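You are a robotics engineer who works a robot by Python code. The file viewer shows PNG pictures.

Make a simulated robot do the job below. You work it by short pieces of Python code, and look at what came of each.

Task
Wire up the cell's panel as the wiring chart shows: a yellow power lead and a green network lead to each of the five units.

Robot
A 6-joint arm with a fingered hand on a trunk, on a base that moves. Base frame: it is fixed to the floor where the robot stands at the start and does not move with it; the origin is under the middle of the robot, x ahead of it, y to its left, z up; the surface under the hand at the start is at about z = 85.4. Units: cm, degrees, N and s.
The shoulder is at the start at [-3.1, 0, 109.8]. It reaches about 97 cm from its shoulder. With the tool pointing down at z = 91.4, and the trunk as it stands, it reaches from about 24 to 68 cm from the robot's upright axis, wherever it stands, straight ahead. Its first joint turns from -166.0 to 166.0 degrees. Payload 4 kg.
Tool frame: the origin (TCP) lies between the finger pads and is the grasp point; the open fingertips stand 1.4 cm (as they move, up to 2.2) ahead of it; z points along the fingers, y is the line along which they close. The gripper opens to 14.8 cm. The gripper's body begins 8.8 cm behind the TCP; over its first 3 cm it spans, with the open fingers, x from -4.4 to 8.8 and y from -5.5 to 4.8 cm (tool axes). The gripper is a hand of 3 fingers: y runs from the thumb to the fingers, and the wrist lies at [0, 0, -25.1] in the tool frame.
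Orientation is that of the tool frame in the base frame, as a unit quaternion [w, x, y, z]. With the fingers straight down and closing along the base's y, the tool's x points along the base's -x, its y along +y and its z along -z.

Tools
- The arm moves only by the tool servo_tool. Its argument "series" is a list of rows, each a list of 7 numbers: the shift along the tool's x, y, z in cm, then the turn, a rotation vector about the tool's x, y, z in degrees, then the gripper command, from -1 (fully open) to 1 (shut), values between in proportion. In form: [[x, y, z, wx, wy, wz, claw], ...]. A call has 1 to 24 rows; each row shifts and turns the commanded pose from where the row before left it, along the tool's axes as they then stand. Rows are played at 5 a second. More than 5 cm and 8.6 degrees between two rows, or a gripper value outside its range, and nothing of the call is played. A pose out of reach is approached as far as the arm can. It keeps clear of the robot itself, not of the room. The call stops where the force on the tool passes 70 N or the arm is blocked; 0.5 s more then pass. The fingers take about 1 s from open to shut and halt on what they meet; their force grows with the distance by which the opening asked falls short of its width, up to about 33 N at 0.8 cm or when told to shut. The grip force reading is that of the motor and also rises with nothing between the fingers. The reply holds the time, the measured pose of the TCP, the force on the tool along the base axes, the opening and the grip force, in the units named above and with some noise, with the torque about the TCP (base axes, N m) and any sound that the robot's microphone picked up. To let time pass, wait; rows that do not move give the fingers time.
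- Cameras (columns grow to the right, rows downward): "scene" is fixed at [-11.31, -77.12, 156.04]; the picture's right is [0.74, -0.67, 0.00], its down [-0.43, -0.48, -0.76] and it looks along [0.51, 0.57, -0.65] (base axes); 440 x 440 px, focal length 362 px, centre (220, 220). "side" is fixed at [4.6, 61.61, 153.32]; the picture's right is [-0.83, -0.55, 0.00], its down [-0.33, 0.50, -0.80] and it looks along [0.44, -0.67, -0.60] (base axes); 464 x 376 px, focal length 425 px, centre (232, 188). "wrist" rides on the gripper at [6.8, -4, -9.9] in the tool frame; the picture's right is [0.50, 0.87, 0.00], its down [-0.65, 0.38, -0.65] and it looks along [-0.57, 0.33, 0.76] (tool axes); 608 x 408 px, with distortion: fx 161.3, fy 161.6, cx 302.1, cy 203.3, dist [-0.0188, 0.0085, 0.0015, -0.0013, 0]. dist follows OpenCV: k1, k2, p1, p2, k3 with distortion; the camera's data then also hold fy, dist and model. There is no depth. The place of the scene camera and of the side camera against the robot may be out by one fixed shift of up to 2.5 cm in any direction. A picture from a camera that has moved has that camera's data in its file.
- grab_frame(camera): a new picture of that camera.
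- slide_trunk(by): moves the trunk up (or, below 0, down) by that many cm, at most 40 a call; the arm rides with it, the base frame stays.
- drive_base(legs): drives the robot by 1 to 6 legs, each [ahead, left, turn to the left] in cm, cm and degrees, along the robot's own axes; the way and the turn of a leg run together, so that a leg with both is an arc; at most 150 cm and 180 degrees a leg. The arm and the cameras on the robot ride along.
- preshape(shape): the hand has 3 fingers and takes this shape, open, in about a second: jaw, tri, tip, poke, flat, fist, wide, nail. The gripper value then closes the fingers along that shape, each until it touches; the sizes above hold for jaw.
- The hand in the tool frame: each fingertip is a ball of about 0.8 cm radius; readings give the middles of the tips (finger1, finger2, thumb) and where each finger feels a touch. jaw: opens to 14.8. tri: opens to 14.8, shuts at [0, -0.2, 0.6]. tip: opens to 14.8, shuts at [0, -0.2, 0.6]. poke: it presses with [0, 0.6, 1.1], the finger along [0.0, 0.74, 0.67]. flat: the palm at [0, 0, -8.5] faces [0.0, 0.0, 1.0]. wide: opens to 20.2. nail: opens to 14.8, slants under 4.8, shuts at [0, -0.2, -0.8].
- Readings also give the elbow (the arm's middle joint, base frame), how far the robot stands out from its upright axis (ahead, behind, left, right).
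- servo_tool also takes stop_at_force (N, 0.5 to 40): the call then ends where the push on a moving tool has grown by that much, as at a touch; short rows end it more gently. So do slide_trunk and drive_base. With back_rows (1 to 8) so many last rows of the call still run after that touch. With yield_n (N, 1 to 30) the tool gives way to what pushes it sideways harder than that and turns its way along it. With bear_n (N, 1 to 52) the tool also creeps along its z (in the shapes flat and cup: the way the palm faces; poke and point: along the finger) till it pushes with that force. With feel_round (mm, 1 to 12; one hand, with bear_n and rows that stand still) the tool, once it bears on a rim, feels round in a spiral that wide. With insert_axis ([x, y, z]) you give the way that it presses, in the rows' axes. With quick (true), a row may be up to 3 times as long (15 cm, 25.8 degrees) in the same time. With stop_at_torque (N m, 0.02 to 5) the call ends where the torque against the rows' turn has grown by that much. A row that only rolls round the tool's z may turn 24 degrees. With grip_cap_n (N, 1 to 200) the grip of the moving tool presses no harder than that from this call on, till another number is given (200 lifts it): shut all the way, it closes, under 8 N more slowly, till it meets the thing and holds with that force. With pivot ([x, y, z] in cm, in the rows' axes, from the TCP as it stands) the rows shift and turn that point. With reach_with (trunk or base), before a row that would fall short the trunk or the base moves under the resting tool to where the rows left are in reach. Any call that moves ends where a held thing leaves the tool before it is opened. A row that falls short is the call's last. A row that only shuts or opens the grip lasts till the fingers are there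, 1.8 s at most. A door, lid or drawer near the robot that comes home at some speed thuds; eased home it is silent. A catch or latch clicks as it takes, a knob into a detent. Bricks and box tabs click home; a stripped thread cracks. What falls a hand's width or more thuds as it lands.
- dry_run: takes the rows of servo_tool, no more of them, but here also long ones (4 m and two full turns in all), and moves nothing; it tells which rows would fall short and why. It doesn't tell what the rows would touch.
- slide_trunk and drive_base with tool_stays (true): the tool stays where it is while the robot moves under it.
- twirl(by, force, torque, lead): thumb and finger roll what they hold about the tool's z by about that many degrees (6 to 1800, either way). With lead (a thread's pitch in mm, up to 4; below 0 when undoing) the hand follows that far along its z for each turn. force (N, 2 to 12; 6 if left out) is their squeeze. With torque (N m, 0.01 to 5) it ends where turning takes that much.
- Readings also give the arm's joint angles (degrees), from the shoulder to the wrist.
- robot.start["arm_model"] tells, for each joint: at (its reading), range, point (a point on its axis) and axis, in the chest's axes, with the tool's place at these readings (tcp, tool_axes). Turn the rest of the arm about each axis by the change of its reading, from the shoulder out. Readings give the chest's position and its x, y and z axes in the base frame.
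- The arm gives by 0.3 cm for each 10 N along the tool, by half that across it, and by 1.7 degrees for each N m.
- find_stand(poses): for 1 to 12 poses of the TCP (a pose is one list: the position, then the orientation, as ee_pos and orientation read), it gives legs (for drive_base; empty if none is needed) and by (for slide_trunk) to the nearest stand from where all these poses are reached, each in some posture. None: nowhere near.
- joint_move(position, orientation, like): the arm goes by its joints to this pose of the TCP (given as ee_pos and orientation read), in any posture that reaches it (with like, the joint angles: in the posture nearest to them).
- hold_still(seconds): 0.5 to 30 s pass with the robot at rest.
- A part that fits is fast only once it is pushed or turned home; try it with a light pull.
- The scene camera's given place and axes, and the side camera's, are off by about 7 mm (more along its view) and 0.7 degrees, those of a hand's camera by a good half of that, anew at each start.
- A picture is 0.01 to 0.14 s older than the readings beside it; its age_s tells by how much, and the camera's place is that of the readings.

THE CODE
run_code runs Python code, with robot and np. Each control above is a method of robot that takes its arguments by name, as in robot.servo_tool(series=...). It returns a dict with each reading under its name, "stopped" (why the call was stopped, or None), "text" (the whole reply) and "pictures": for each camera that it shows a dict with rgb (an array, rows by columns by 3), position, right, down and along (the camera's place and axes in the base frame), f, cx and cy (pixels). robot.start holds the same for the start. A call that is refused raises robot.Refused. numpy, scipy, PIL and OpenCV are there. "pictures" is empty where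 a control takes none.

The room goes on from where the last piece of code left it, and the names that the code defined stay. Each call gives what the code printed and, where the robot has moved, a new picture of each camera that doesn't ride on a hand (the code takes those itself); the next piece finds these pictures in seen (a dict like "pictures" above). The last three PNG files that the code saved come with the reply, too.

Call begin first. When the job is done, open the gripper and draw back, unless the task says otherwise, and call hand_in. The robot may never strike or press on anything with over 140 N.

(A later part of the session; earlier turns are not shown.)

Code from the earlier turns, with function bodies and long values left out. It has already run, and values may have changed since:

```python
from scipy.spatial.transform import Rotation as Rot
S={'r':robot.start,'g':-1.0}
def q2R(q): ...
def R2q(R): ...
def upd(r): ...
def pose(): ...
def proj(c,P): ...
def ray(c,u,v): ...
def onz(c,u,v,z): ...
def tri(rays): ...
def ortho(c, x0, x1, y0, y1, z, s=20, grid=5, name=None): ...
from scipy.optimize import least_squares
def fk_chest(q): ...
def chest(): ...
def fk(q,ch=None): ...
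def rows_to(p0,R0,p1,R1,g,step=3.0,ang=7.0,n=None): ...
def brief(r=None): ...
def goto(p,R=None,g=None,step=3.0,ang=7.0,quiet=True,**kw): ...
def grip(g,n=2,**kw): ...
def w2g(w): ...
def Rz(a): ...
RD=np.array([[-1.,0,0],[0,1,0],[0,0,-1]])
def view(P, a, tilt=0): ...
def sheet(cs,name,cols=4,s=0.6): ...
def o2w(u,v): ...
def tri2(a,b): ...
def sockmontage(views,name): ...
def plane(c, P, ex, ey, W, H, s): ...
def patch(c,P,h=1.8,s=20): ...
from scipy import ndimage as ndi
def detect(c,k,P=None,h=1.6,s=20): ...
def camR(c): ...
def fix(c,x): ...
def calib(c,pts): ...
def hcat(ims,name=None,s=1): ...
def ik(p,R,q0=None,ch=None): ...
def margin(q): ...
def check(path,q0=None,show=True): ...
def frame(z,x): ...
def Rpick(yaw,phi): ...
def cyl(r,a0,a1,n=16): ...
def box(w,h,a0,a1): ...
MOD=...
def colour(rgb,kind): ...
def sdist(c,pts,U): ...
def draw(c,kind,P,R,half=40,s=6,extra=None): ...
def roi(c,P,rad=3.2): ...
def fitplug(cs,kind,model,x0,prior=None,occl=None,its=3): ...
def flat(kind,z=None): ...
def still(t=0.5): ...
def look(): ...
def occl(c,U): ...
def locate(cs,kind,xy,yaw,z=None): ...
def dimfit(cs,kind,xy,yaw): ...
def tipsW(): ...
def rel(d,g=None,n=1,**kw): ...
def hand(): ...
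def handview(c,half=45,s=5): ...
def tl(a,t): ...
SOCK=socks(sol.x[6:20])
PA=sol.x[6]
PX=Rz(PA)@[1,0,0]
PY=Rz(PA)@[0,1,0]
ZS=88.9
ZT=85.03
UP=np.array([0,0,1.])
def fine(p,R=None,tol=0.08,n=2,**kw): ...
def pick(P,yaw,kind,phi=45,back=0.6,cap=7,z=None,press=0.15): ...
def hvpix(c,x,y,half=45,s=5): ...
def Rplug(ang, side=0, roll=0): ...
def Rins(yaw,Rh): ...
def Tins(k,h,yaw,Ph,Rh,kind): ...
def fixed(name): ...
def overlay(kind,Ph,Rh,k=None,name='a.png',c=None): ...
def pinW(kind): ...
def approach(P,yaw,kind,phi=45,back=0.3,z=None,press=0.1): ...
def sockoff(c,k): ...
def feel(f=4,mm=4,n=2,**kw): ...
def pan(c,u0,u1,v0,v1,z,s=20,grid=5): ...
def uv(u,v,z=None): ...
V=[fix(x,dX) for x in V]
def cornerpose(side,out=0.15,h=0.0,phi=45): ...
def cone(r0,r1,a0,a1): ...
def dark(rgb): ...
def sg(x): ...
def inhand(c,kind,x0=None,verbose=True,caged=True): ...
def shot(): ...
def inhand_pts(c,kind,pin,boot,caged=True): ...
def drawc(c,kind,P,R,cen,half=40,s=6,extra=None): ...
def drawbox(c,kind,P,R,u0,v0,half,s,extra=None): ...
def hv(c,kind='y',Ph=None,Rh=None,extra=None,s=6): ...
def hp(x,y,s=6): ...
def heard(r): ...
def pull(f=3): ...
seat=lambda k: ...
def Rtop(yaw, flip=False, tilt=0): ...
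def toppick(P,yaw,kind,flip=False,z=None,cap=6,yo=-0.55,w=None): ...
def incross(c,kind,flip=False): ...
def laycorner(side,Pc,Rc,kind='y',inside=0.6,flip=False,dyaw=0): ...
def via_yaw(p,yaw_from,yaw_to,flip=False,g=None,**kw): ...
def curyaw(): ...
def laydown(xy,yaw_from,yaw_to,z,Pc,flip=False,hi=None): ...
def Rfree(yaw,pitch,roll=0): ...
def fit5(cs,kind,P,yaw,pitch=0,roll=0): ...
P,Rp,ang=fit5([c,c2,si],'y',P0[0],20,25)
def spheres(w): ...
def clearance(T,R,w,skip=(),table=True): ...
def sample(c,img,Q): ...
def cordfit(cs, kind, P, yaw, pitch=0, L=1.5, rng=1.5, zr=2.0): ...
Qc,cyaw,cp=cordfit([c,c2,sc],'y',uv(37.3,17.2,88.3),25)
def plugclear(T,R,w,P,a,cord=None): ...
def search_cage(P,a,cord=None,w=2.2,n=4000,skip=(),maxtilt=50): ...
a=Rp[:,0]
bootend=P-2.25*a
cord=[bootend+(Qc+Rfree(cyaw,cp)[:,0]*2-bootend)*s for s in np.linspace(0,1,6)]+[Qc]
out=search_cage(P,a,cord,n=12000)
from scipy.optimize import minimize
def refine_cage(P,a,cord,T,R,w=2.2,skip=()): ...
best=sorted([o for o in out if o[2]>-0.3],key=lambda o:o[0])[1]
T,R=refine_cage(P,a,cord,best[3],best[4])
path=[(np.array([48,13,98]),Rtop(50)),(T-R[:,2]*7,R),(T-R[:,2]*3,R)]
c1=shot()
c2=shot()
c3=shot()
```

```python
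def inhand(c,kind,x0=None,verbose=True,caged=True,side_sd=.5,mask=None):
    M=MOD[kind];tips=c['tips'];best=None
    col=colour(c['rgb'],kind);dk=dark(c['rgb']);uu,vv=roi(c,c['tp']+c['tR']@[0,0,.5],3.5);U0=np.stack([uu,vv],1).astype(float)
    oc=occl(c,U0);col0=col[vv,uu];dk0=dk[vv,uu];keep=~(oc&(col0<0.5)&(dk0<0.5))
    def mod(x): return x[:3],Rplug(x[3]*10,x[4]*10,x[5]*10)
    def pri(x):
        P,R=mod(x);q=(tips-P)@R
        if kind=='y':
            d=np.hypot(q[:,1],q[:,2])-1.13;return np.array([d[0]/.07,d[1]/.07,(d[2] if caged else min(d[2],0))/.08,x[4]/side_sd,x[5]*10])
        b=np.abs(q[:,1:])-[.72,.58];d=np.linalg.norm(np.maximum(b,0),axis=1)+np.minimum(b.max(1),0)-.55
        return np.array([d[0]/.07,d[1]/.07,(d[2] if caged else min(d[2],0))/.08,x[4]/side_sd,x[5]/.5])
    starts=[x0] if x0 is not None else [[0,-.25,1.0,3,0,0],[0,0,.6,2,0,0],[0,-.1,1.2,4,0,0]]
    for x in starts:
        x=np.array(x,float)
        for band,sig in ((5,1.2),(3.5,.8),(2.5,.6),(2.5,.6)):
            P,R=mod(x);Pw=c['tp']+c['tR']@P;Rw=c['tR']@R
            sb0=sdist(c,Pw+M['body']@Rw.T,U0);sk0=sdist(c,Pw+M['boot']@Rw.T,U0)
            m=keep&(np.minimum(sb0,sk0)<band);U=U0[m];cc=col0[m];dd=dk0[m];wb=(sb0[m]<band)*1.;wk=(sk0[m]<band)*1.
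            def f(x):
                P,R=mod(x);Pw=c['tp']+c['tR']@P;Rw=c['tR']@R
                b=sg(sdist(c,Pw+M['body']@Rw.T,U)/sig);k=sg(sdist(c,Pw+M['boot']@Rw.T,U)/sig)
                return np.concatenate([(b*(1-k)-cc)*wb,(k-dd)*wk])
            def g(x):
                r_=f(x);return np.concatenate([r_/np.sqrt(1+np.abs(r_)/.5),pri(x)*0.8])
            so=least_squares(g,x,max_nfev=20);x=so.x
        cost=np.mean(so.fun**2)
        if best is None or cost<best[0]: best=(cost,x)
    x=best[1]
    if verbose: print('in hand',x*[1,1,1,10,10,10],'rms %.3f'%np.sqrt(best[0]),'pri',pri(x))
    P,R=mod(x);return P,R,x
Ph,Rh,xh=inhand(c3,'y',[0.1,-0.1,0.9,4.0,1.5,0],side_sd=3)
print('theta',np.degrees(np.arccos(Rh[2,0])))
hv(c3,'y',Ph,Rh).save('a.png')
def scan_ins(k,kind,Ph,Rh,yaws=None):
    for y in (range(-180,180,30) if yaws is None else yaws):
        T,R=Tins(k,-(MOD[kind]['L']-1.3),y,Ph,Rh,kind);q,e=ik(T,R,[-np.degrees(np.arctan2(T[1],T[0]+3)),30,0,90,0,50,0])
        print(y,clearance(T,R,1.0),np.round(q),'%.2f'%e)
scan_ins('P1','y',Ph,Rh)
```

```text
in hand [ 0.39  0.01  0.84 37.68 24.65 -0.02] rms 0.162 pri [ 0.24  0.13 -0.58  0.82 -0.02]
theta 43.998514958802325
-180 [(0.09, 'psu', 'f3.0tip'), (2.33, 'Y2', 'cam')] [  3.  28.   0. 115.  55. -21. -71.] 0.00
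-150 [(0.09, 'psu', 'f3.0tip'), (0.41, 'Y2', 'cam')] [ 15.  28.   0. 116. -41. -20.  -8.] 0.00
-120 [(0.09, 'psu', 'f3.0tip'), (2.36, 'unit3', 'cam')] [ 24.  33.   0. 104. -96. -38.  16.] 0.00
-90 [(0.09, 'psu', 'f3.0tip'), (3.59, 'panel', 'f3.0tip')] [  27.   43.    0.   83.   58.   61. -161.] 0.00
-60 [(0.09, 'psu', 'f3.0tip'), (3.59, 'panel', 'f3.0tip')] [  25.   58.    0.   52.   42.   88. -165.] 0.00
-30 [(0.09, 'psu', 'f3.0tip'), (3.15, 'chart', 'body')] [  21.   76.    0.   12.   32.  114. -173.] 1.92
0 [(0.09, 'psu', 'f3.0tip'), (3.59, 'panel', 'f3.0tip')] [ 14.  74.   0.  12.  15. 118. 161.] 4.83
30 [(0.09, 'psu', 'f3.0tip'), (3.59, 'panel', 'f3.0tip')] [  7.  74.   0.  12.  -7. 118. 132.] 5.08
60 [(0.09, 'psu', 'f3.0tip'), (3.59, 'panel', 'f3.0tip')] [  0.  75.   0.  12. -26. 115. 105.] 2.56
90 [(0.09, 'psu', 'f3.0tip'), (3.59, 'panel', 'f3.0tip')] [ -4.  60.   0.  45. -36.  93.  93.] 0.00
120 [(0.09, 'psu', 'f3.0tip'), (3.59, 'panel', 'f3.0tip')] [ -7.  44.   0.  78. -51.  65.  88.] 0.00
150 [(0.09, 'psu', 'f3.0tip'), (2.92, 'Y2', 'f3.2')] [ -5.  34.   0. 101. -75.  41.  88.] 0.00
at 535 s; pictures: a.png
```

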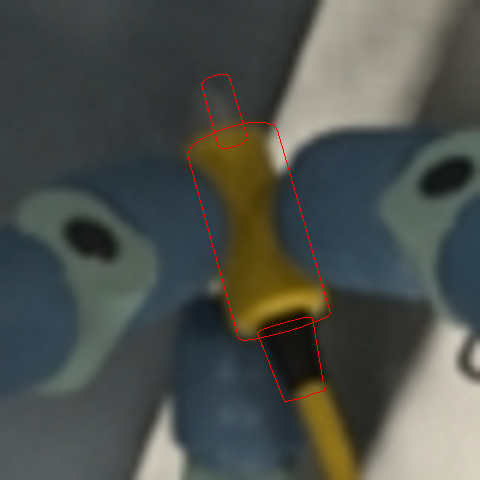

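```python
def vert_for(Rh,yaw):
    a=RD@Rh[:,0];return Rz(yaw-np.degrees(np.arctan2(a[1],a[0])))@RD
E=uv(41.8,SOCK['Y1']@PY-4.35);n=PY;R=vert_for(Rh,PA+90)
pin=Ph+2.2*Rh[:,0];T0=E-n*0.45-UP*0.5-R@pin
Lp=np.linalg.norm(pin-[0,0,.6]);T1=E-n*0.3-UP*0.6+UP*(Lp+.6)
print(T0,T1,Lp,clearance(T0,R,1.1),clearance(T1,R,1.1))
p,R0=pose();path=[(np.array([p[0],p[1],94]),R0),(T0+UP*2.5,R),(T0+UP*1,R)]
if check(path):
    for p_,R_ in path: goto(p_,R_,step=1.5,ang=5)
    still();c1=shot();Ph,Rh,xh=inhand(c1,'y',xh,side_sd=3)
    R=vert_for(Rh,PA+90);pin=Ph+2.2*Rh[:,0];T0=E-n*0.45-UP*0.5-R@pin
    goto(T0+UP*1,R);goto(T0,R,step=.3,stop_at_force=3,grip_cap_n=4);still();hand();c2=shot()
    hcat([hv(c1,'y',Ph,Rh,extra=[E]),hv(c2,'y',Ph,Rh,extra=[E])],'a.png',0.9)
```

```text
[42.44 -1.43 90.82] [43.22  0.34 91.45] 2.5519537880926455 [(0.55, 'unit2', 'f1.0tip'), (0.93, 'unit1', 'f3.0tip')] [(1.18, 'unit1', 'f3.0tip'), (1.18, 'unit2', 'f2.0tip')]
[48.3 11.8 94. ] [-21.  22.   0. 105. -31.  41. 156.] margin 16 err 0.00 j6min 41
[42.4 -1.4 93.3] [  2.  17.   0. 112.   0.  42.  65.] margin 34 err 0.00 j6min 36
[42.4 -1.4 91.8] [  2.  19.   0. 113.   0.  39.  65.] margin 34 err 0.00 j6min 39
in hand [ 0.41 -0.02  0.8  31.76 27.18  0.01] rms 0.140 pri [ 0.23 -0.13 -0.89  0.91  0.01]
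goto: err 0.38 cm 0.1 deg pos [42.27, -1.47, 91.17] F [0.2, -0.3, 0.1] w 1.13 gf 3.4 q [1.8, 19.4, 0.0, 113.4, 0.4, 38.5, 57.9] stop: stopped in row 4: the force on the tool changed by as much as was asked; the commanded pose now lies on the row's line, as far along as the tool got
tips [[1.33, 0.64, 0.58], [-1.21, 0.64, 0.54], [-0.02, -1.12, 0.54]] w 1.17 gf 2.8 F [-0.31, 0.53, 1.62] {'touch': [[0.83, 0.41, 0.58], [-0.57, 0.51, 0.33], [0.23, -0.6, 0.84]]} None
at 544 s; pictures: scene, side, a.png
```

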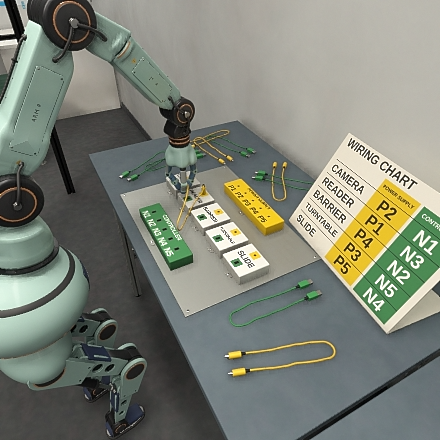

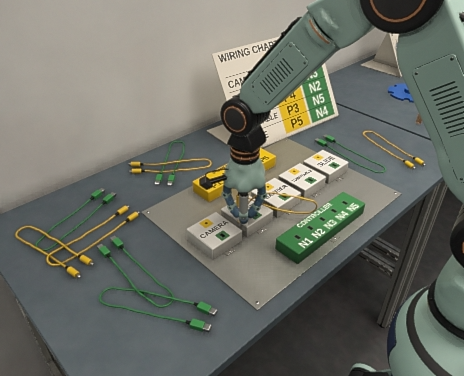

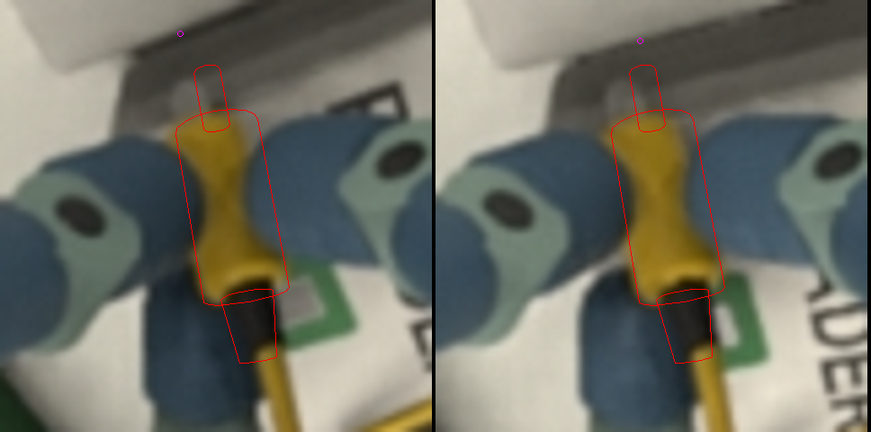

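```python
def dbg(c,kind):
    col=colour(c['rgb'],kind);dk=dark(c['rgb']);uu,vv=np.meshgrid(np.arange(608),np.arange(408));oc=occl(c,np.stack([uu.ravel(),vv.ravel()],1).astype(float)).reshape(408,608)
    d=dict(c);d['rgb']=(np.stack([col,dk,oc*.5],2)*255).astype(np.uint8);return d
P2,R2,x2=inhand(c1,'y',[0.2,0,.8,3.5,1.2,0],side_sd=3)
P3,R3,x3=inhand(c2,'y',x2,side_sd=3)
hcat([hv(dbg(c1,'y'),'y',Ph,Rh),hv(c1,'y',P2,R2),hv(c2,'y',P3,R3)],'a.png',0.9)
```

```text
in hand [ 0.41 -0.02  0.8  31.76 27.18  0.01] rms 0.140 pri [ 0.23 -0.13 -0.89  0.91  0.01]
in hand [ 0.38 -0.07  0.81 38.1  28.48  0.  ] rms 0.119 pri [1.1  0.34 0.11 0.95 0.  ]
at 544 s; pictures: a.png
```

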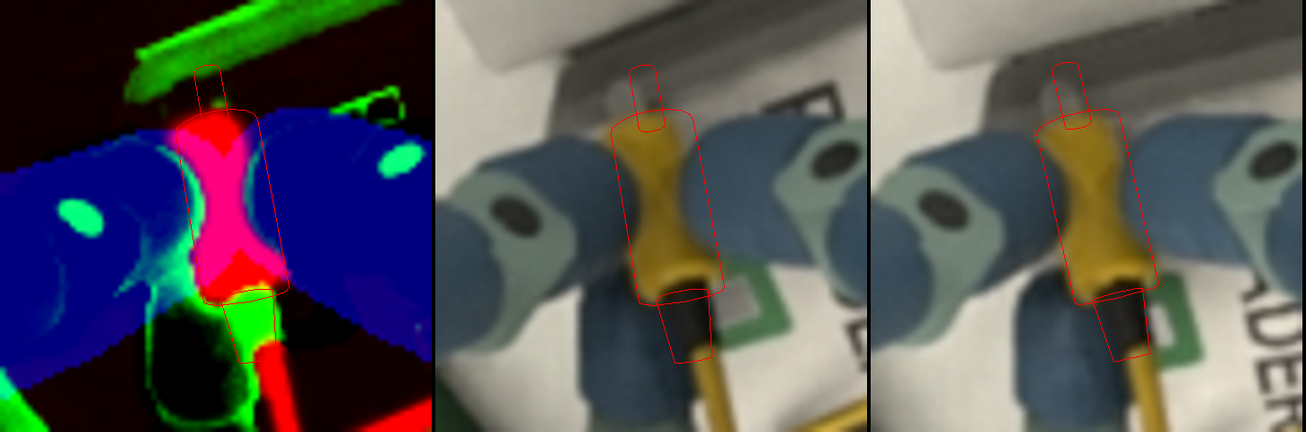

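```python
def dark(rgb):
    im=rgb.astype(float);return np.clip((62-im.max(2))/22,0,1)*np.clip((9-(im[...,2]-im[...,0]))/6,0,1)*np.clip((22-(im[...,1]-im[...,2]))/12,0,1)
def fingerish(rgb):
    im=rgb.astype(float);m=((im[...,2]-im[...,0])>9)
    return ndi.binary_dilation(m,iterations=1)
import inspect
def inhand(c,kind,x0=None,verbose=True,caged=True,side_sd=.5,roll_sd=.5,wboot=.7):
    M=MOD[kind];tips=c['tips'];best=None
    col=colour(c['rgb'],kind);dk=dark(c['rgb']);uu,vv=roi(c,c['tp']+c['tR']@[0,0,.5],3.5);U0=np.stack([uu,vv],1).astype(float)
    oc=occl(c,U0);col0=col[vv,uu];dk0=dk[vv,uu];fi=fingerish(c['rgb'])[vv,uu]|(c['rgb'].max(2)[vv,uu]<60);keep=~(oc&fi&(col0<0.6))
    def mod(x): return x[:3],Rplug(x[3]*10,x[4]*10,x[5]*10)
    def pri(x):
        P,R=mod(x);q=(tips-P)@R
        if kind=='y':
            d=np.hypot(q[:,1],q[:,2])-1.13;return np.array([d[0]/.07,d[1]/.07,(d[2] if caged else min(d[2],0))/.08,x[4]/side_sd,x[5]*10])
        b=np.abs(q[:,1:])-[.72,.58];d=np.linalg.norm(np.maximum(b,0),axis=1)+np.minimum(b.max(1),0)-.55
        return np.array([d[0]/.07,d[1]/.07,(d[2] if caged else min(d[2],0))/.08,x[4]/side_sd,x[5]/roll_sd])
    starts=[x0] if x0 is not None else [[0,-.25,1.0,3,0,0],[0,0,.6,1,0,0],[0,-.1,1.2,4,0,0]]
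    for x in starts:
        x=np.array(x,float)
        for band,sig in ((5,1.2),(3.5,.8),(2.5,.6),(2.5,.6)):
            P,R=mod(x);Pw=c['tp']+c['tR']@P;Rw=c['tR']@R
            sb0=sdist(c,Pw+M['body']@Rw.T,U0);sk0=sdist(c,Pw+M['boot']@Rw.T,U0)
            m=keep&(np.minimum(sb0,sk0)<band);U=U0[m];cc=col0[m];dd=dk0[m];wb=(sb0[m]<band)*1.;wk=(sk0[m]<band)*wboot
            def g(x):
                P,R=mod(x);Pw=c['tp']+c['tR']@P;Rw=c['tR']@R
                b=sg(sdist(c,Pw+M['body']@Rw.T,U)/sig);k=sg(sdist(c,Pw+M['boot']@Rw.T,U)/sig)
                r_=np.concatenate([(b*(1-k)-cc)*wb,(k-dd)*wk]);return np.concatenate([r_/np.sqrt(1+np.abs(r_)/.5),pri(x)*0.8])
            so=least_squares(g,x,max_nfev=20);x=so.x
        cost=np.mean(so.fun**2)
        if best is None or cost<best[0]: best=(cost,x)
    x=best[1]
    if verbose: print('in hand',x*[1,1,1,10,10,10],'rms %.3f'%np.sqrt(best[0]),'pri',pri(x))
    P,R=mod(x);return P,R,x
P2,R2,x2=inhand(c1,'y',[0.2,0,.8,3.5,1.2,0],side_sd=3)
Ph,Rh,xh=inhand(c2,'y',x2,side_sd=3)
print('pin rel edge',(pinW('y')-E)@PX,(pinW('y')-E)@PY,(pinW('y')-E)[2],pose()[1]@Rh[:,0])
hcat([hv(dbg(c1,'y'),'y',P2,R2),hv(c1,'y',P2,R2),hv(c2,'y',Ph,Rh)],'a.png',0.9)
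```

```text
in hand [ 0.37 -0.06  0.81 35.72 24.27  0.02] rms 0.114 pri [ 1.09 -0.29 -1.63  0.81  0.02]
in hand [ 0.35 -0.1   0.81 40.03 26.77  0.02] rms 0.104 pri [ 1.61  0.31 -0.45  0.89  0.02]
pin rel edge -0.4771751107665337 -0.3701844033050126 -0.04885956996210439 [ 0.1   0.72 -0.68]
at 544 s; pictures: a.png
```

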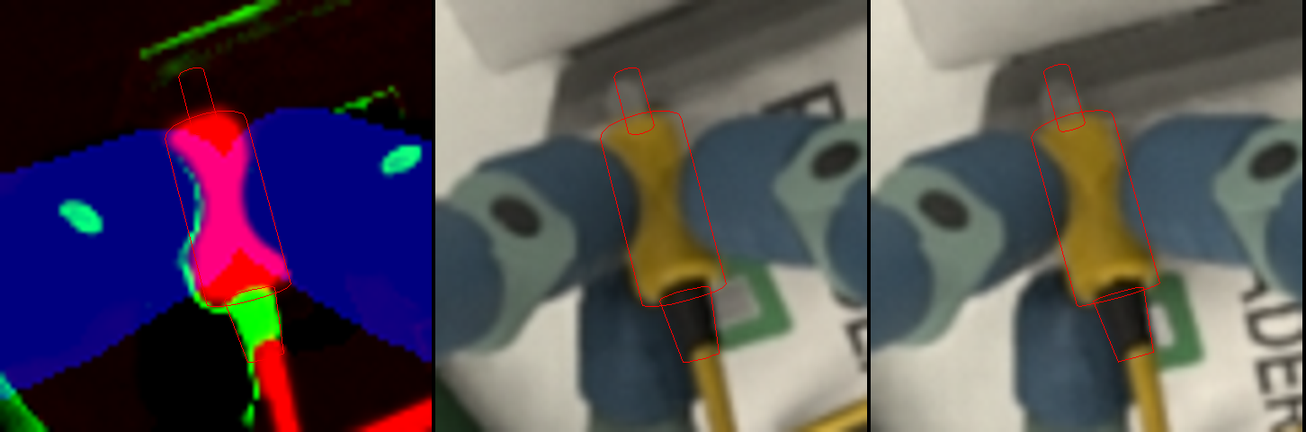

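```python
rel(n*0.3+UP*0.05,None,2);r=rel(-UP*0.5,None,5,stop_at_force=2.5);still();hand();print(pose()[0],r['stopped']);ims=[hv(shot(),s=4)]
p,R=pose();dv=(T1-p)@n;dz=T1[2]-p[2];print(dv,dz)
for fa,fz in ((.33,.45),(.33,.35),(.34,.2)):
    r=rel(n*dv*fa+UP*dz*fz,None,3,stop_at_force=10);still();hand();c=shot();ims.append(hv(c,s=4))
hcat(ims,'a.png')
```

```text
tips [[1.33, 0.64, 0.58], [-1.21, 0.64, 0.54], [-0.02, -1.12, 0.54]] w 1.22 gf 3.2 F [-0.25, 0.19, 0.78] {'touch': [[0.83, 0.43, 0.57], [-0.64, 0.51, 0.31], [0.21, -0.56, 0.73]]} None
[42.34 -1.   91.16] stopped in row 3: the force on the tool changed by as much as was asked; the commanded pose now lies on the row's line, as far along as the tool got
1.516685327755633 0.2919537880926555
tips [[1.33, 0.64, 0.58], [-1.21, 0.64, 0.54], [-0.02, -1.12, 0.54]] w 1.2 gf 3.2 F [-0.37, -0.49, -0.2] {'touch': [[0.84, 0.39, 0.62], [-0.6, 0.55, 0.31], [0.23, -0.65, 0.57]]} None
tips [[1.22, 0.66, 0.57], [-1.21, 0.64, 0.54], [-0.02, -1.12, 0.54]] w 1.14 gf 3.4 F [-0.29, -0.87, 0.02] {'touch': [[0.73, 0.41, 0.54], [-0.57, 0.39, 0.38], [-0.03, -0.42, 0.72]]} None
tips [[0.93, 0.48, 0.47], [-1.21, 0.64, 0.54], [0.05, -0.98, 0.41]] w 1.05 gf 4.1 F [-0.26, -0.36, -0.34] {'touch': [[0.73, 0.38, 0.47], [-0.53, 0.46, 0.54], [0.12, -0.34, 0.49]]} None
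at 552 s; pictures: scene, side, a.png
```

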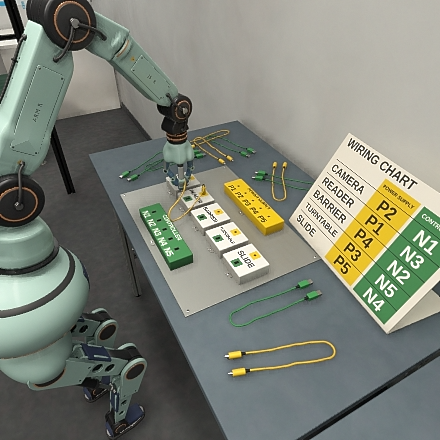

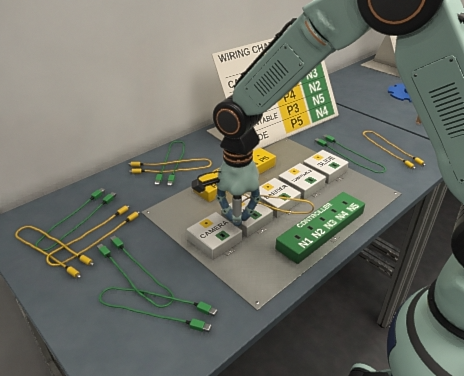

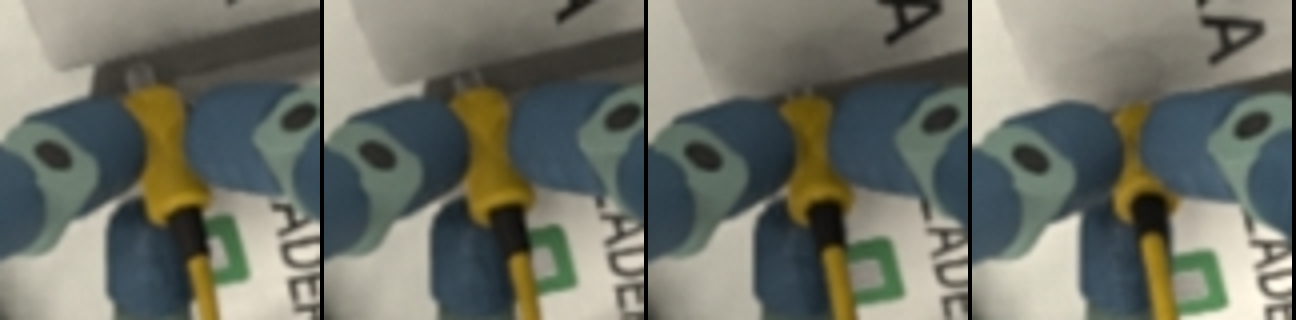

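```python
r=rel(n*0.3,None,3,stop_at_force=6);still();hand();c=shot()
def inhand2(c,kind,x0,extra=None,verbose=True,wboot=.7,roll_sd=.5):
    M=MOD[kind];tips=c['tips']
    col=colour(c['rgb'],kind);dk=dark(c['rgb']);uu,vv=roi(c,c['tp']+c['tR']@[0,0,.5],3.5);U0=np.stack([uu,vv],1).astype(float)
    oc=occl(c,U0);col0=col[vv,uu];dk0=dk[vv,uu];fi=fingerish(c['rgb'])[vv,uu]|(c['rgb'].max(2)[vv,uu]<60);keep=~(oc&fi&(col0<0.6))
    def mod(x): return x[:3],Rplug(x[3]*10,x[4]*10,x[5]*10)
    def pri(x):
        P,R=mod(x);q=(tips-P)@R
        if kind=='y': d=np.hypot(q[:,1],q[:,2])-1.13;o=[x[5]*10]
        else:
            b=np.abs(q[:,1:])-[.72,.58];d=np.linalg.norm(np.maximum(b,0),axis=1)+np.minimum(b.max(1),0)-.55;o=[(x[5]-x0[5])/roll_sd]
        return np.concatenate([d/.07,o,(x[3:5]-np.array(x0[3:5]))/2.,[] if extra is None else extra(P,R)])
    x=np.array(x0,float)
    for band,sig in ((5,1.2),(3.5,.8),(2.5,.6),(2.5,.6)):
        P,R=mod(x);Pw=c['tp']+c['tR']@P;Rw=c['tR']@R
        sb0=sdist(c,Pw+M['body']@Rw.T,U0);sk0=sdist(c,Pw+M['boot']@Rw.T,U0)
        m=keep&(np.minimum(sb0,sk0)<band);U=U0[m];cc=col0[m];dd=dk0[m];wb=(sb0[m]<band)*1.;wk=(sk0[m]<band)*wboot
        def g(x):
            P,R=mod(x);Pw=c['tp']+c['tR']@P;Rw=c['tR']@R
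            b=sg(sdist(c,Pw+M['body']@Rw.T,U)/sig);k=sg(sdist(c,Pw+M['boot']@Rw.T,U)/sig)
            r_=np.concatenate([(b*(1-k)-cc)*wb,(k-dd)*wk]);return np.concatenate([r_/np.sqrt(1+np.abs(r_)/.5),pri(x)*1.2])
        so=least_squares(g,x,max_nfev=20);x=so.x
    P,R=mod(x)
    if verbose: print('in hand',x*[1,1,1,10,10,10],'rms %.3f'%np.sqrt(np.mean(so.fun**2)),'pri',pri(x),'tip',P+M['L']*R[:,0])
    return P,R,x
def wallcon(c,E,n,half=.2):
    def f(P,R):
        Pw=c['tp']+c['tR']@P;a=c['tR']@R[:,0];Q=Pw+a*min(2.1,(ZS-.1-Pw[2])/a[2]);return [((Q-E)@n+half)/.05]
    return f
Pa,Ra,xa=inhand2(c,'y',[0,0.1,.8,1,.5,0]);Ph,Rh,xh=inhand2(c,'y',[0,0.1,.8,1,.5,0],wallcon(c,E,n))
rel(-n*0.2+UP*1.5,None,3);grip(1,3,grip_cap_n=18);still();hand();c2=shot();Pb,Rb,xb=inhand2(c2,'y',xh)
hcat([hv(c,'y',Pa,Ra),hv(c,'y',Ph,Rh),hv(c2,'y',Pb,Rb)],'a.png',0.9)
```

```text
tips [[0.94, 0.49, 0.67], [-1.22, 0.51, 0.49], [0.06, -0.99, 0.4]] w 0.98 gf 3.6 F [-0.29, -1.66, -0.14] {'touch': [[0.7, 0.39, 0.46], [-0.57, 0.37, 0.57], [0.13, -0.32, 0.54]]} None
in hand [-0.17  0.09  0.97  9.21 -4.78 -0.  ] rms 0.207 pri [-0.04  0.25  0.58 -0.   -0.04 -0.49] tip [-0.35 -0.26  3.14]
in hand [-0.17  0.11  0.97  7.28 -5.59  0.  ] rms 0.211 pri [-0.1   0.23  0.71  0.   -0.14 -0.53  0.08] tip [-0.38 -0.17  3.14]
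tips [[0.94, 0.4, 0.44], [-1.15, 0.38, 0.48], [0.02, -0.61, 0.46]] w 0.83 gf 16.5 F [0.06, -0.03, -0.18] {'touch': [[0.72, 0.49, 0.66], [-0.56, 0.42, 0.44], [0.03, -0.22, 0.44]]} None
in hand [-0.07  0.45  1.26  5.75  2.95 -0.01] rms 0.212 pri [-0.95 -1.23  0.14 -0.01 -0.08  0.43] tip [0.04 0.23 3.45]
at 562 s; pictures: scene, side, a.png
```

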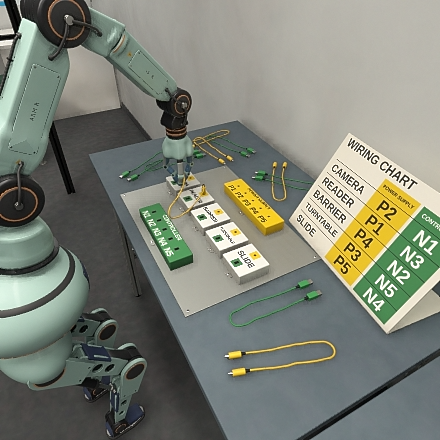

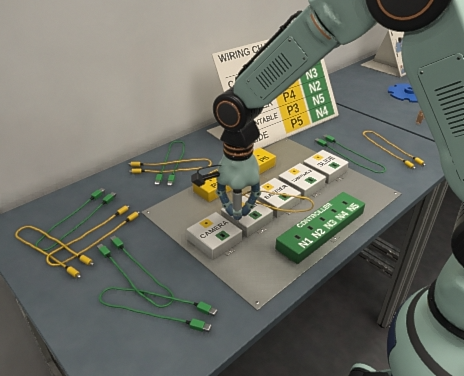

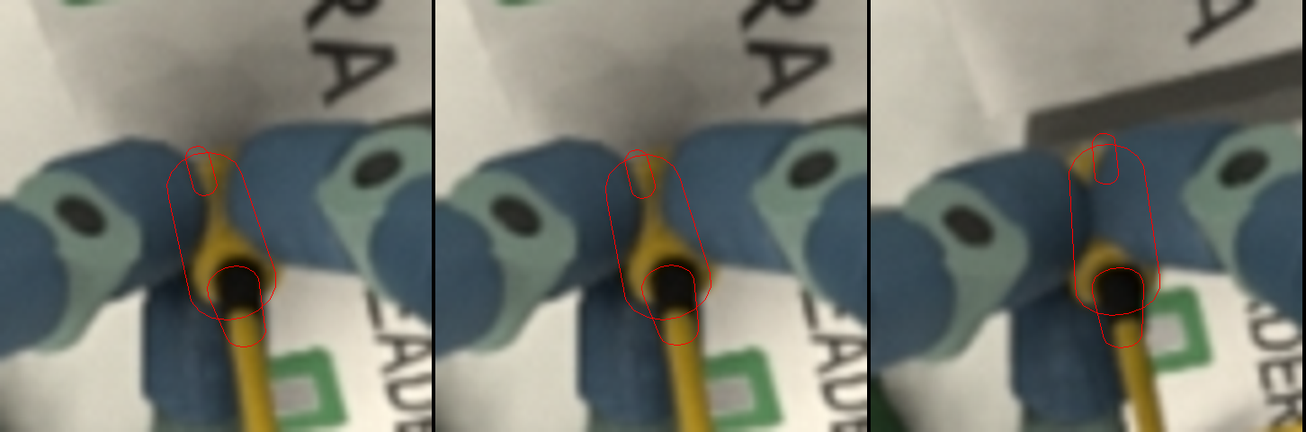

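```python
grip(1,1,grip_cap_n=8)
p,R=pose();goto(p+UP*2.5,R,step=1.5);R=Rz(25)@R;goto(uv(56,12,94),R,step=1.5,ang=4);still();hand();c=shot();Ph,Rh,xh=inhand2(c,'y',xb)
si=fixed('side');sc=fixed('scene');P=c['tp']+c['tR']@Ph;Rw=c['tR']@Rh
hcat([hv(c,'y',Ph,Rh),draw(si,'y',P,Rw,20,12),draw(sc,'y',P,Rw,20,12)],'a.png',0.9)
```

```text
tips [[1.01, 0.37, 0.62], [-1.11, 0.55, 0.59], [0.02, -0.61, 0.46]] w 0.75 gf 7.7 F [-0.58, -0.07, -0.25] {'touch': [[0.73, 0.52, 0.62], [-0.61, 0.52, 0.66], [0.08, -0.15, 0.52]]} None
in hand [-0.01  0.46  1.1   5.39  4.63  0.  ] rms 0.239 pri [-0.98 -1.03  0.04  0.   -0.02  0.08] tip [0.17 0.26 3.29]
at 568 s; pictures: scene, side, a.png
```

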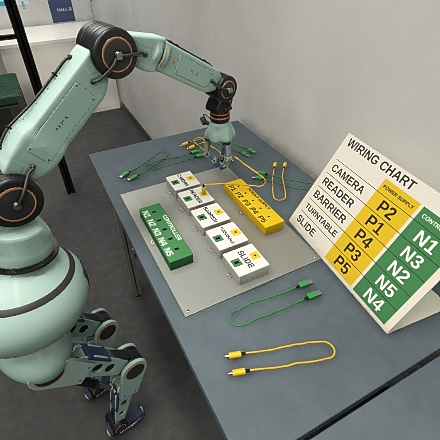

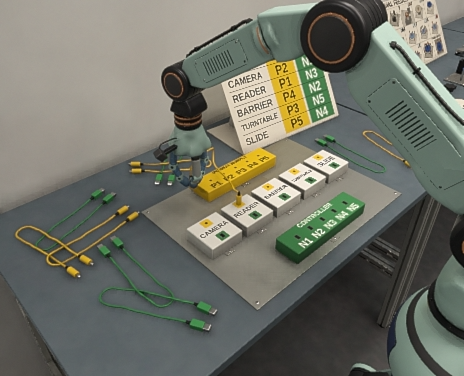

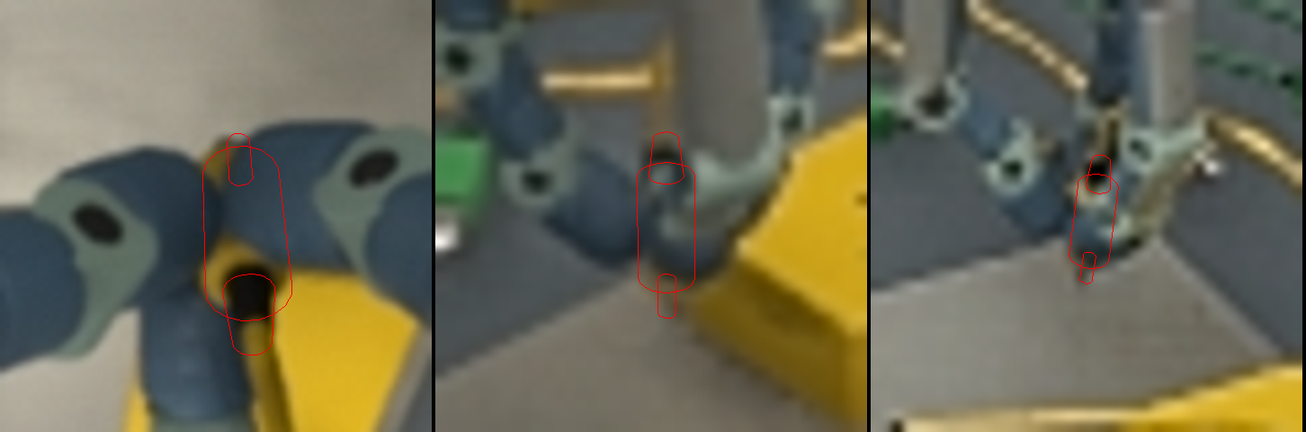

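```python
def upright(Rh,R):
    a=R@Rh[:,0];ax=np.cross(a,-UP);return Rot.from_rotvec(ax/max(1e-9,np.linalg.norm(ax))*np.arccos(np.clip(a@-UP,-1,1))).as_matrix()@R
def short(r): return ' | '.join(l for l in r['text'].split('\n') if l.startswith(('heard','stopped','the tool went')))
print(curyaw(),S['r']['joint angles'])
Ph,Rh=np.array([-0.03,0.42,1.1]),Rplug(8,2.5)
R=upright(Rh,Rtop(-65));pin=Ph+2.2*Rh[:,0];T=SOCK['P1']-R@pin
if check([(T+UP*2,R),(T+UP*.5,R)]):
    goto(T+UP*2,R,step=1.5,ang=5);still();c1=shot();Pa,Ra,xa=inhand2(c1,'y',xh)
    fine(T+UP*0.5,R,n=1);c2=shot()
    r=rel(-UP*1.4,None,10,stop_at_force=3);still();hand();print(pinW('y')-SOCK['P1']);c3=shot()
    hcat([hv(x,'y',Ph,Rh,extra=[SOCK['P1']]) for x in (c1,c2,c3)],'a.png',0.9)
```

```text
54.770128342388105 [2.2, 35.3, 0.0, 77.4, 0.4, 58.2, 32.9]
[ 58.5 -10.4  94.1] [  9.  45.   0.  58.  -1.  76. 146.] margin 26 err 0.00 j6min 60
[ 58.5 -10.4  92.6] [  9.  46.   0.  59.  -1.  74. 146.] margin 26 err 0.00 j6min 74
in hand [ 0.28 -0.01  1.7  28.96 15.47 -0.01] rms 0.239 pri [-1.58 -1.67 -0.06 -0.01  1.18  0.54] tip [ 0.87 -1.04  3.55]
tips [[1.03, 0.57, 0.62], [-1.11, 0.55, 0.59], [0.02, -0.61, 0.46]] w 0.59 gf 8.1 F [-0.29, -0.08, 0.58] {'touch': [[0.73, 0.53, 0.52], [-0.57, 0.52, 0.57], [0.09, -0.08, 0.5]]} None
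[ 0.18 -0.01 -0.19]
at 577 s; pictures: scene, side, a.png
```

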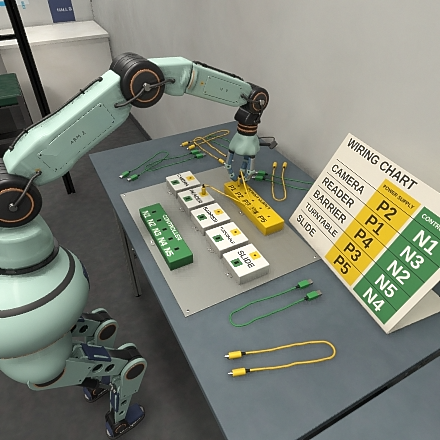

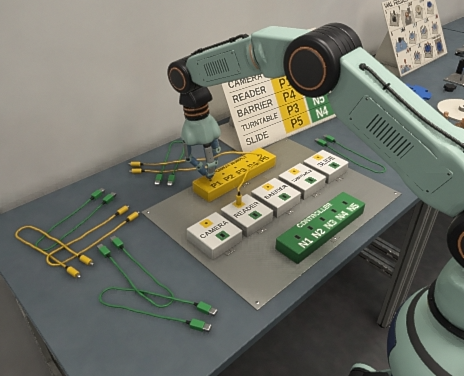

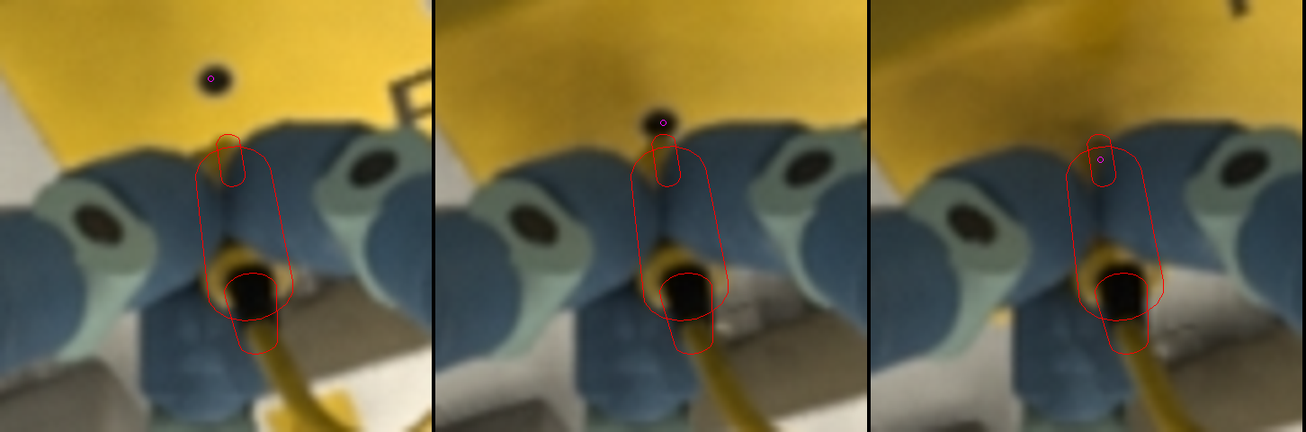

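```python
p0=pose()[0];r=feel(15,3,grip_cap_n=14);print(short(r));hand();print(pose()[0]-p0,pinW('y')-SOCK['P1']);c=shot()
hcat([hv(c,'y',Ph,Rh),draw(fixed('side'),'y',*seat('P1'),20,12)],'a.png',0.8)
```

```text
the tool went since the first touch: [-0.06, -0.16, -0.22]
tips [[1.01, 0.42, 0.53], [-1.04, 0.26, 0.46], [0.05, -0.41, 0.37]] w 0.64 gf 14.1 F [0.25, -0.44, 5.79] {'touch': [[0.58, 0.58, 1.08], [-0.66, 0.57, 0.66], [0.12, 0.03, 0.45]], 'the tool went since the first touch': [-0.06, -0.16, -0.22]} None
[-0.24 -0.22 -0.41] [-0.13 -0.31 -0.59]
at 595 s; pictures: scene, side, a.png
```

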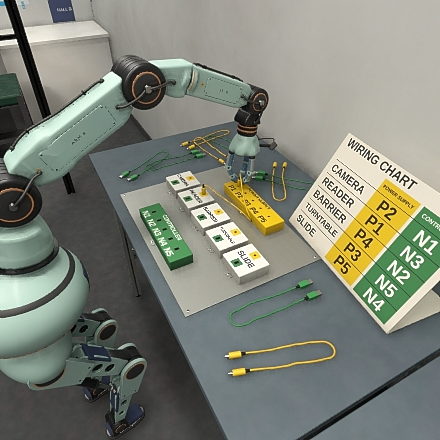

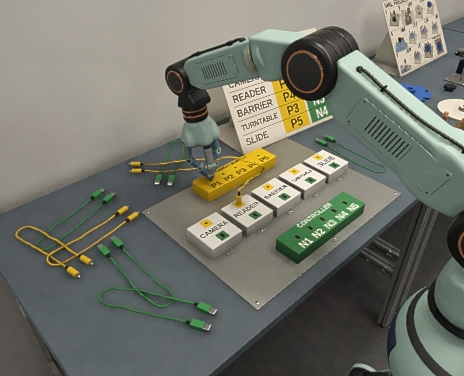

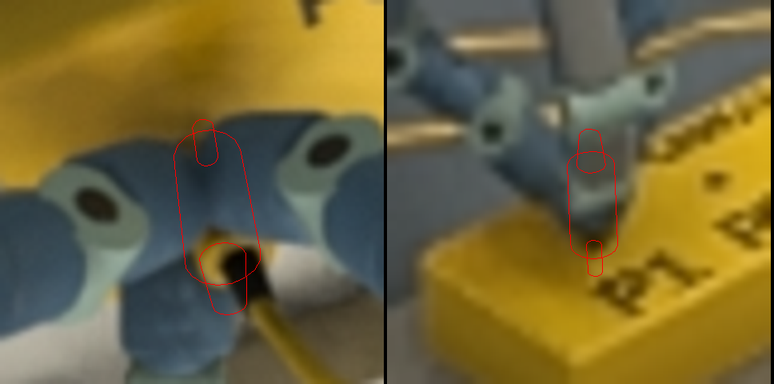

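```python
rel(UP*0.3,None,1,grip_cap_n=6);r=rel(UP*1.5,None,3);still();hand();c=shot()
if S['r'].get('touch'):
    r=goto(uv(56,14,93),step=1.5);still();hand();c2=shot()
    hcat([hv(c),hv(c2)],'a.png',0.8)
```

```text
tips [[0.76, 0.33, 0.46], [-0.99, 0.4, 0.44], [0.04, -0.63, 0.41]] w 0.58 gf 5.2 F [0.35, 0.01, 1.74] {'touch': [None, [-0.56, 0.36, 1.0], None]} None
tips [[0.62, 0.48, 0.72], [-0.65, 0.38, 0.69], [-0.03, -0.47, 0.6]] w 0.0 gf 5.8 F [-0.01, -0.04, 0.1] {} None
at 599 s; pictures: scene, side, a.png
```

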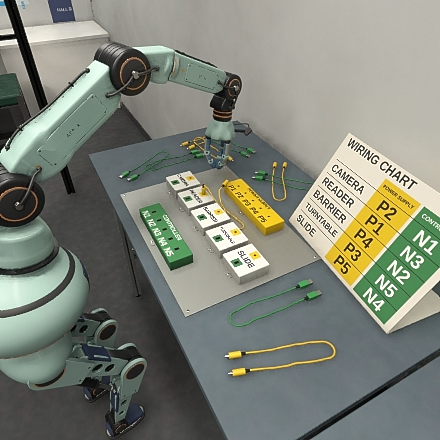

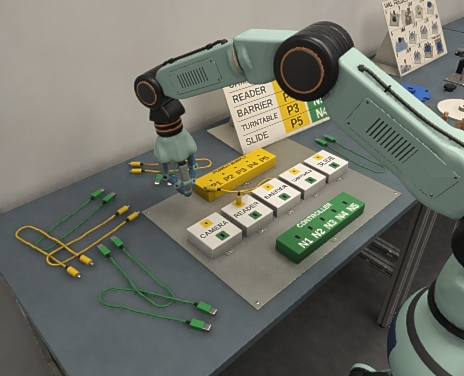

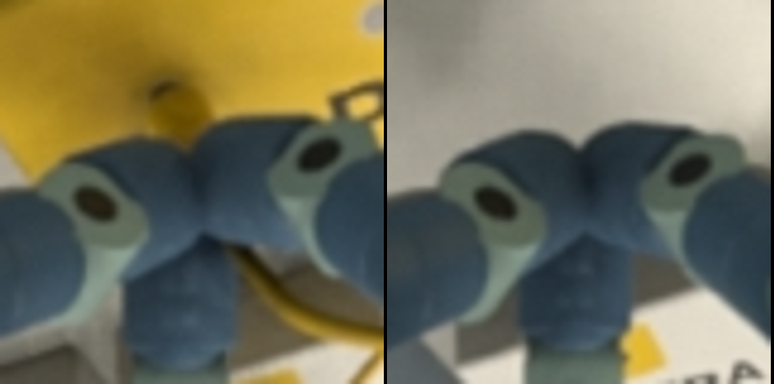

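```python
goto(uv(52,10,99),Rtop(0),g=w2g(8));goto(uv(51,8,99),Rtop(100));c=look()
pan(c,38,66,-18,24,86,20,2).save('a.png')
R=Rtop(100);Tc=SOCK['Y2']+UP*(1.7+.6)
for sh in ('tip','tri','jaw'):
    goto(Tc+UP*6,R);upd(robot.preshape(shape=sh));grip(w2g(2.4),6)
    fine(Tc,R,step=0.7,stop_at_force=4)
    for f in (6,14):
        grip(1,3,grip_cap_n=f);still(1);r=S['r'];print(sh,f,'tips',r['fingertips'],'gf',r['gripper_force'],'F tool',R.T@r['mean force'],'touch',r.get('touch'))
    grip(w2g(2.4),3);goto(Tc+UP*6,R,step=1.5)
```

```text
tip 6 tips [[0.92, 0.69, 0.68], [-1.04, 0.56, 0.51], [-0.09, -1.22, 0.57]] gf 4.3 F tool [-0.1  -0.73  0.02] touch [[0.61, 0.35, 0.77], [-0.49, 0.35, 0.64], [0.0, -0.67, 0.67]]
tip 14 tips [[0.99, 0.58, 0.68], [-1.04, 0.56, 0.51], [-0.03, -1.2, 0.73]] gf 9.8 F tool [ 0.5  -0.6  -0.27] touch [[0.57, 0.39, 0.68], [-0.46, 0.29, 0.64], [0.0, -0.66, 0.7]]
tri 6 tips [[1.12, 0.68, 0.63], [-0.99, 0.48, 0.45], [-0.01, -1.25, 0.58]] gf 4.0 F tool [ 0.03 -1.34  0.11] touch [[0.66, 0.26, 0.59], [-0.5, 0.26, 0.61], [0.0, -0.65, 0.67]]
tri 14 tips [[1.03, 0.55, 0.6], [-0.99, 0.48, 0.45], [-0.01, -1.25, 0.58]] gf 9.2 F tool [ 0.16 -1.2   0.05] touch [[0.57, 0.29, 0.59], [-0.48, 0.31, 0.58], [0.09, -0.69, 0.6]]
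jaw 6 tips [[1.1, 0.68, 0.65], [-1.03, 0.56, 0.58], [0.04, -1.12, 0.51]] gf 5.5 F tool [ 0.45 -0.67 -0.09] touch [[0.63, 0.41, 0.73], [-0.44, 0.26, 0.54], [0.02, -0.54, 0.74]]
jaw 14 tips [[1.04, 0.82, 0.59], [-1.0, 0.51, 0.46], [-0.05, -1.15, 0.62]] gf 14.4 F tool [ 0.69 -1.33 -0.05] touch [[0.62, 0.32, 0.63], [-0.55, 0.27, 0.51], [0.16, -0.55, 0.53]]
at 656 s; pictures: scene, side, a.png
```

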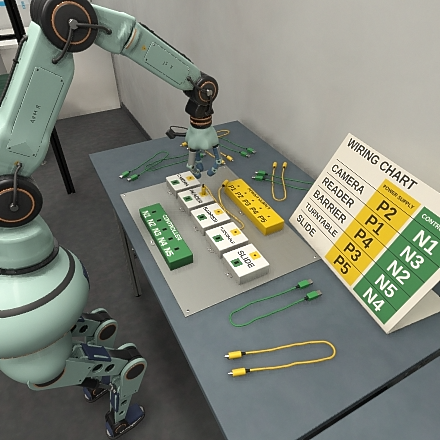

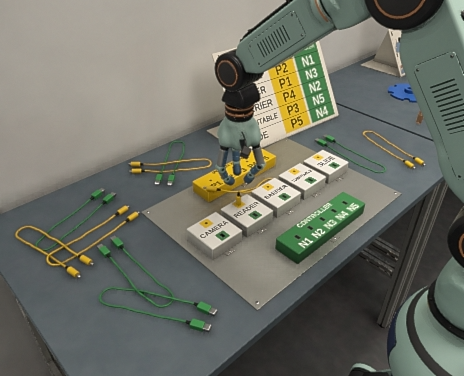

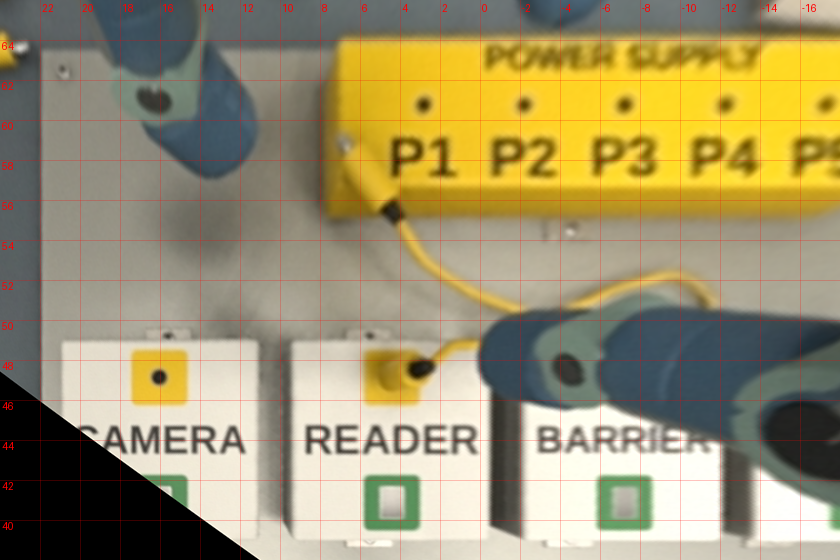

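```python
upd(robot.preshape(shape='tip')) if pose()[0][2]>96 else None
grip(w2g(6),4)
Q=onz(c,*proj(c,uv(66-178/20,24-372/20,86))[0],89.5);print(Q@PX,Q@PY)
goto(Q+UP*6,Rtop(20));c1=look();goto(Q+UP*5+PX*1.5,Rtop(-25));c2=look()
hcat([pan(x,51,61,0,10,89.5,45,1) for x in (c1,c2)],'a.png')
```

```text
55.217183956117786 6.519718284106339
at 666 s; pictures: scene, side, a.png
```

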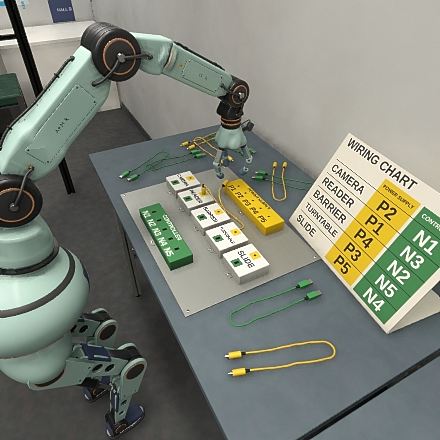

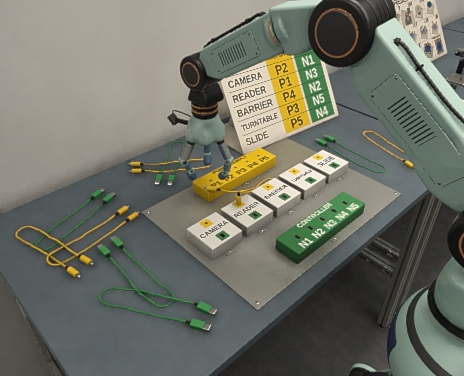

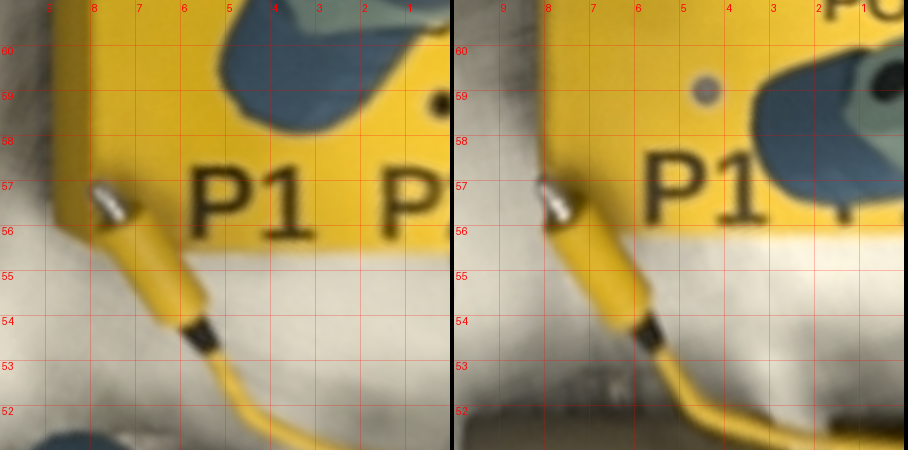

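```python
P=uv(55.06,6.68,89.5);yaw=20.9
def toppick(P,yaw,kind,flip=False,z=None,cap=4,yo=-0.55,xo=0.15,w=None):
    z=ZT if z is None else z;w=w or (2.4 if kind=='y' else 2.7)
    R=Rtop(yaw,flip);T=np.array(P)-R@[-xo if flip else xo,yo,0];T[2]=z+1.47
    goto(T+UP*3,R,g=w2g(w),stop_at_force=5);fine(T+UP*1.3,R,stop_at_force=4)
    r=rel([0,0,-1.5],None,8,stop_at_force=3);still();tz=tipsW()[:,2]-z;print('down',tz,S['r'].get('touch'))
    if tz.max()>1.15: print('NOT DOWN');return False
    grip(1,3,grip_cap_n=cap);still();hand();return True
ims=[pan(V[6],24,35,2,11,ZS,40,1),pan(V[5],24,35,-20,-11,ZS,40,1)]
if toppick(P,yaw,'y',z=ZS):
    rel(UP*2.5,None,4);rel(PY*4,None,3);still();hand();c3=shot();Pc,Rc=incross(c3,'y');ims.append(hv(c3,'y',Pc,Rc,s=5))
hcat(ims,'a.png')
```

```text
down [0.8  0.73 0.77] [[1.5, 1.03, 1.42], None, None]
tips [[1.27, 0.75, 0.49], [-1.35, 0.82, 0.44], [-0.01, -1.58, 0.58]] w 1.63 gf 4.3 F [0.7, -0.24, 2.4] {'touch': [[1.2, 0.18, 0.69], [-1.05, 0.29, 0.66], [0.1, -1.0, 0.56]]} None
tips [[1.32, 0.71, 0.68], [-1.35, 0.82, 0.44], [-0.01, -1.58, 0.58]] w 1.59 gf 3.1 F [-0.11, 0.04, -0.08] {'touch': [[1.33, 0.1, 0.82], [-1.09, 0.22, 0.68], [0.08, -1.02, 0.75]]} None
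cross [ 0.15 -0.42  0.9  -9.34  2.52] rms 0.147
at 677 s; pictures: scene, side, a.png
```

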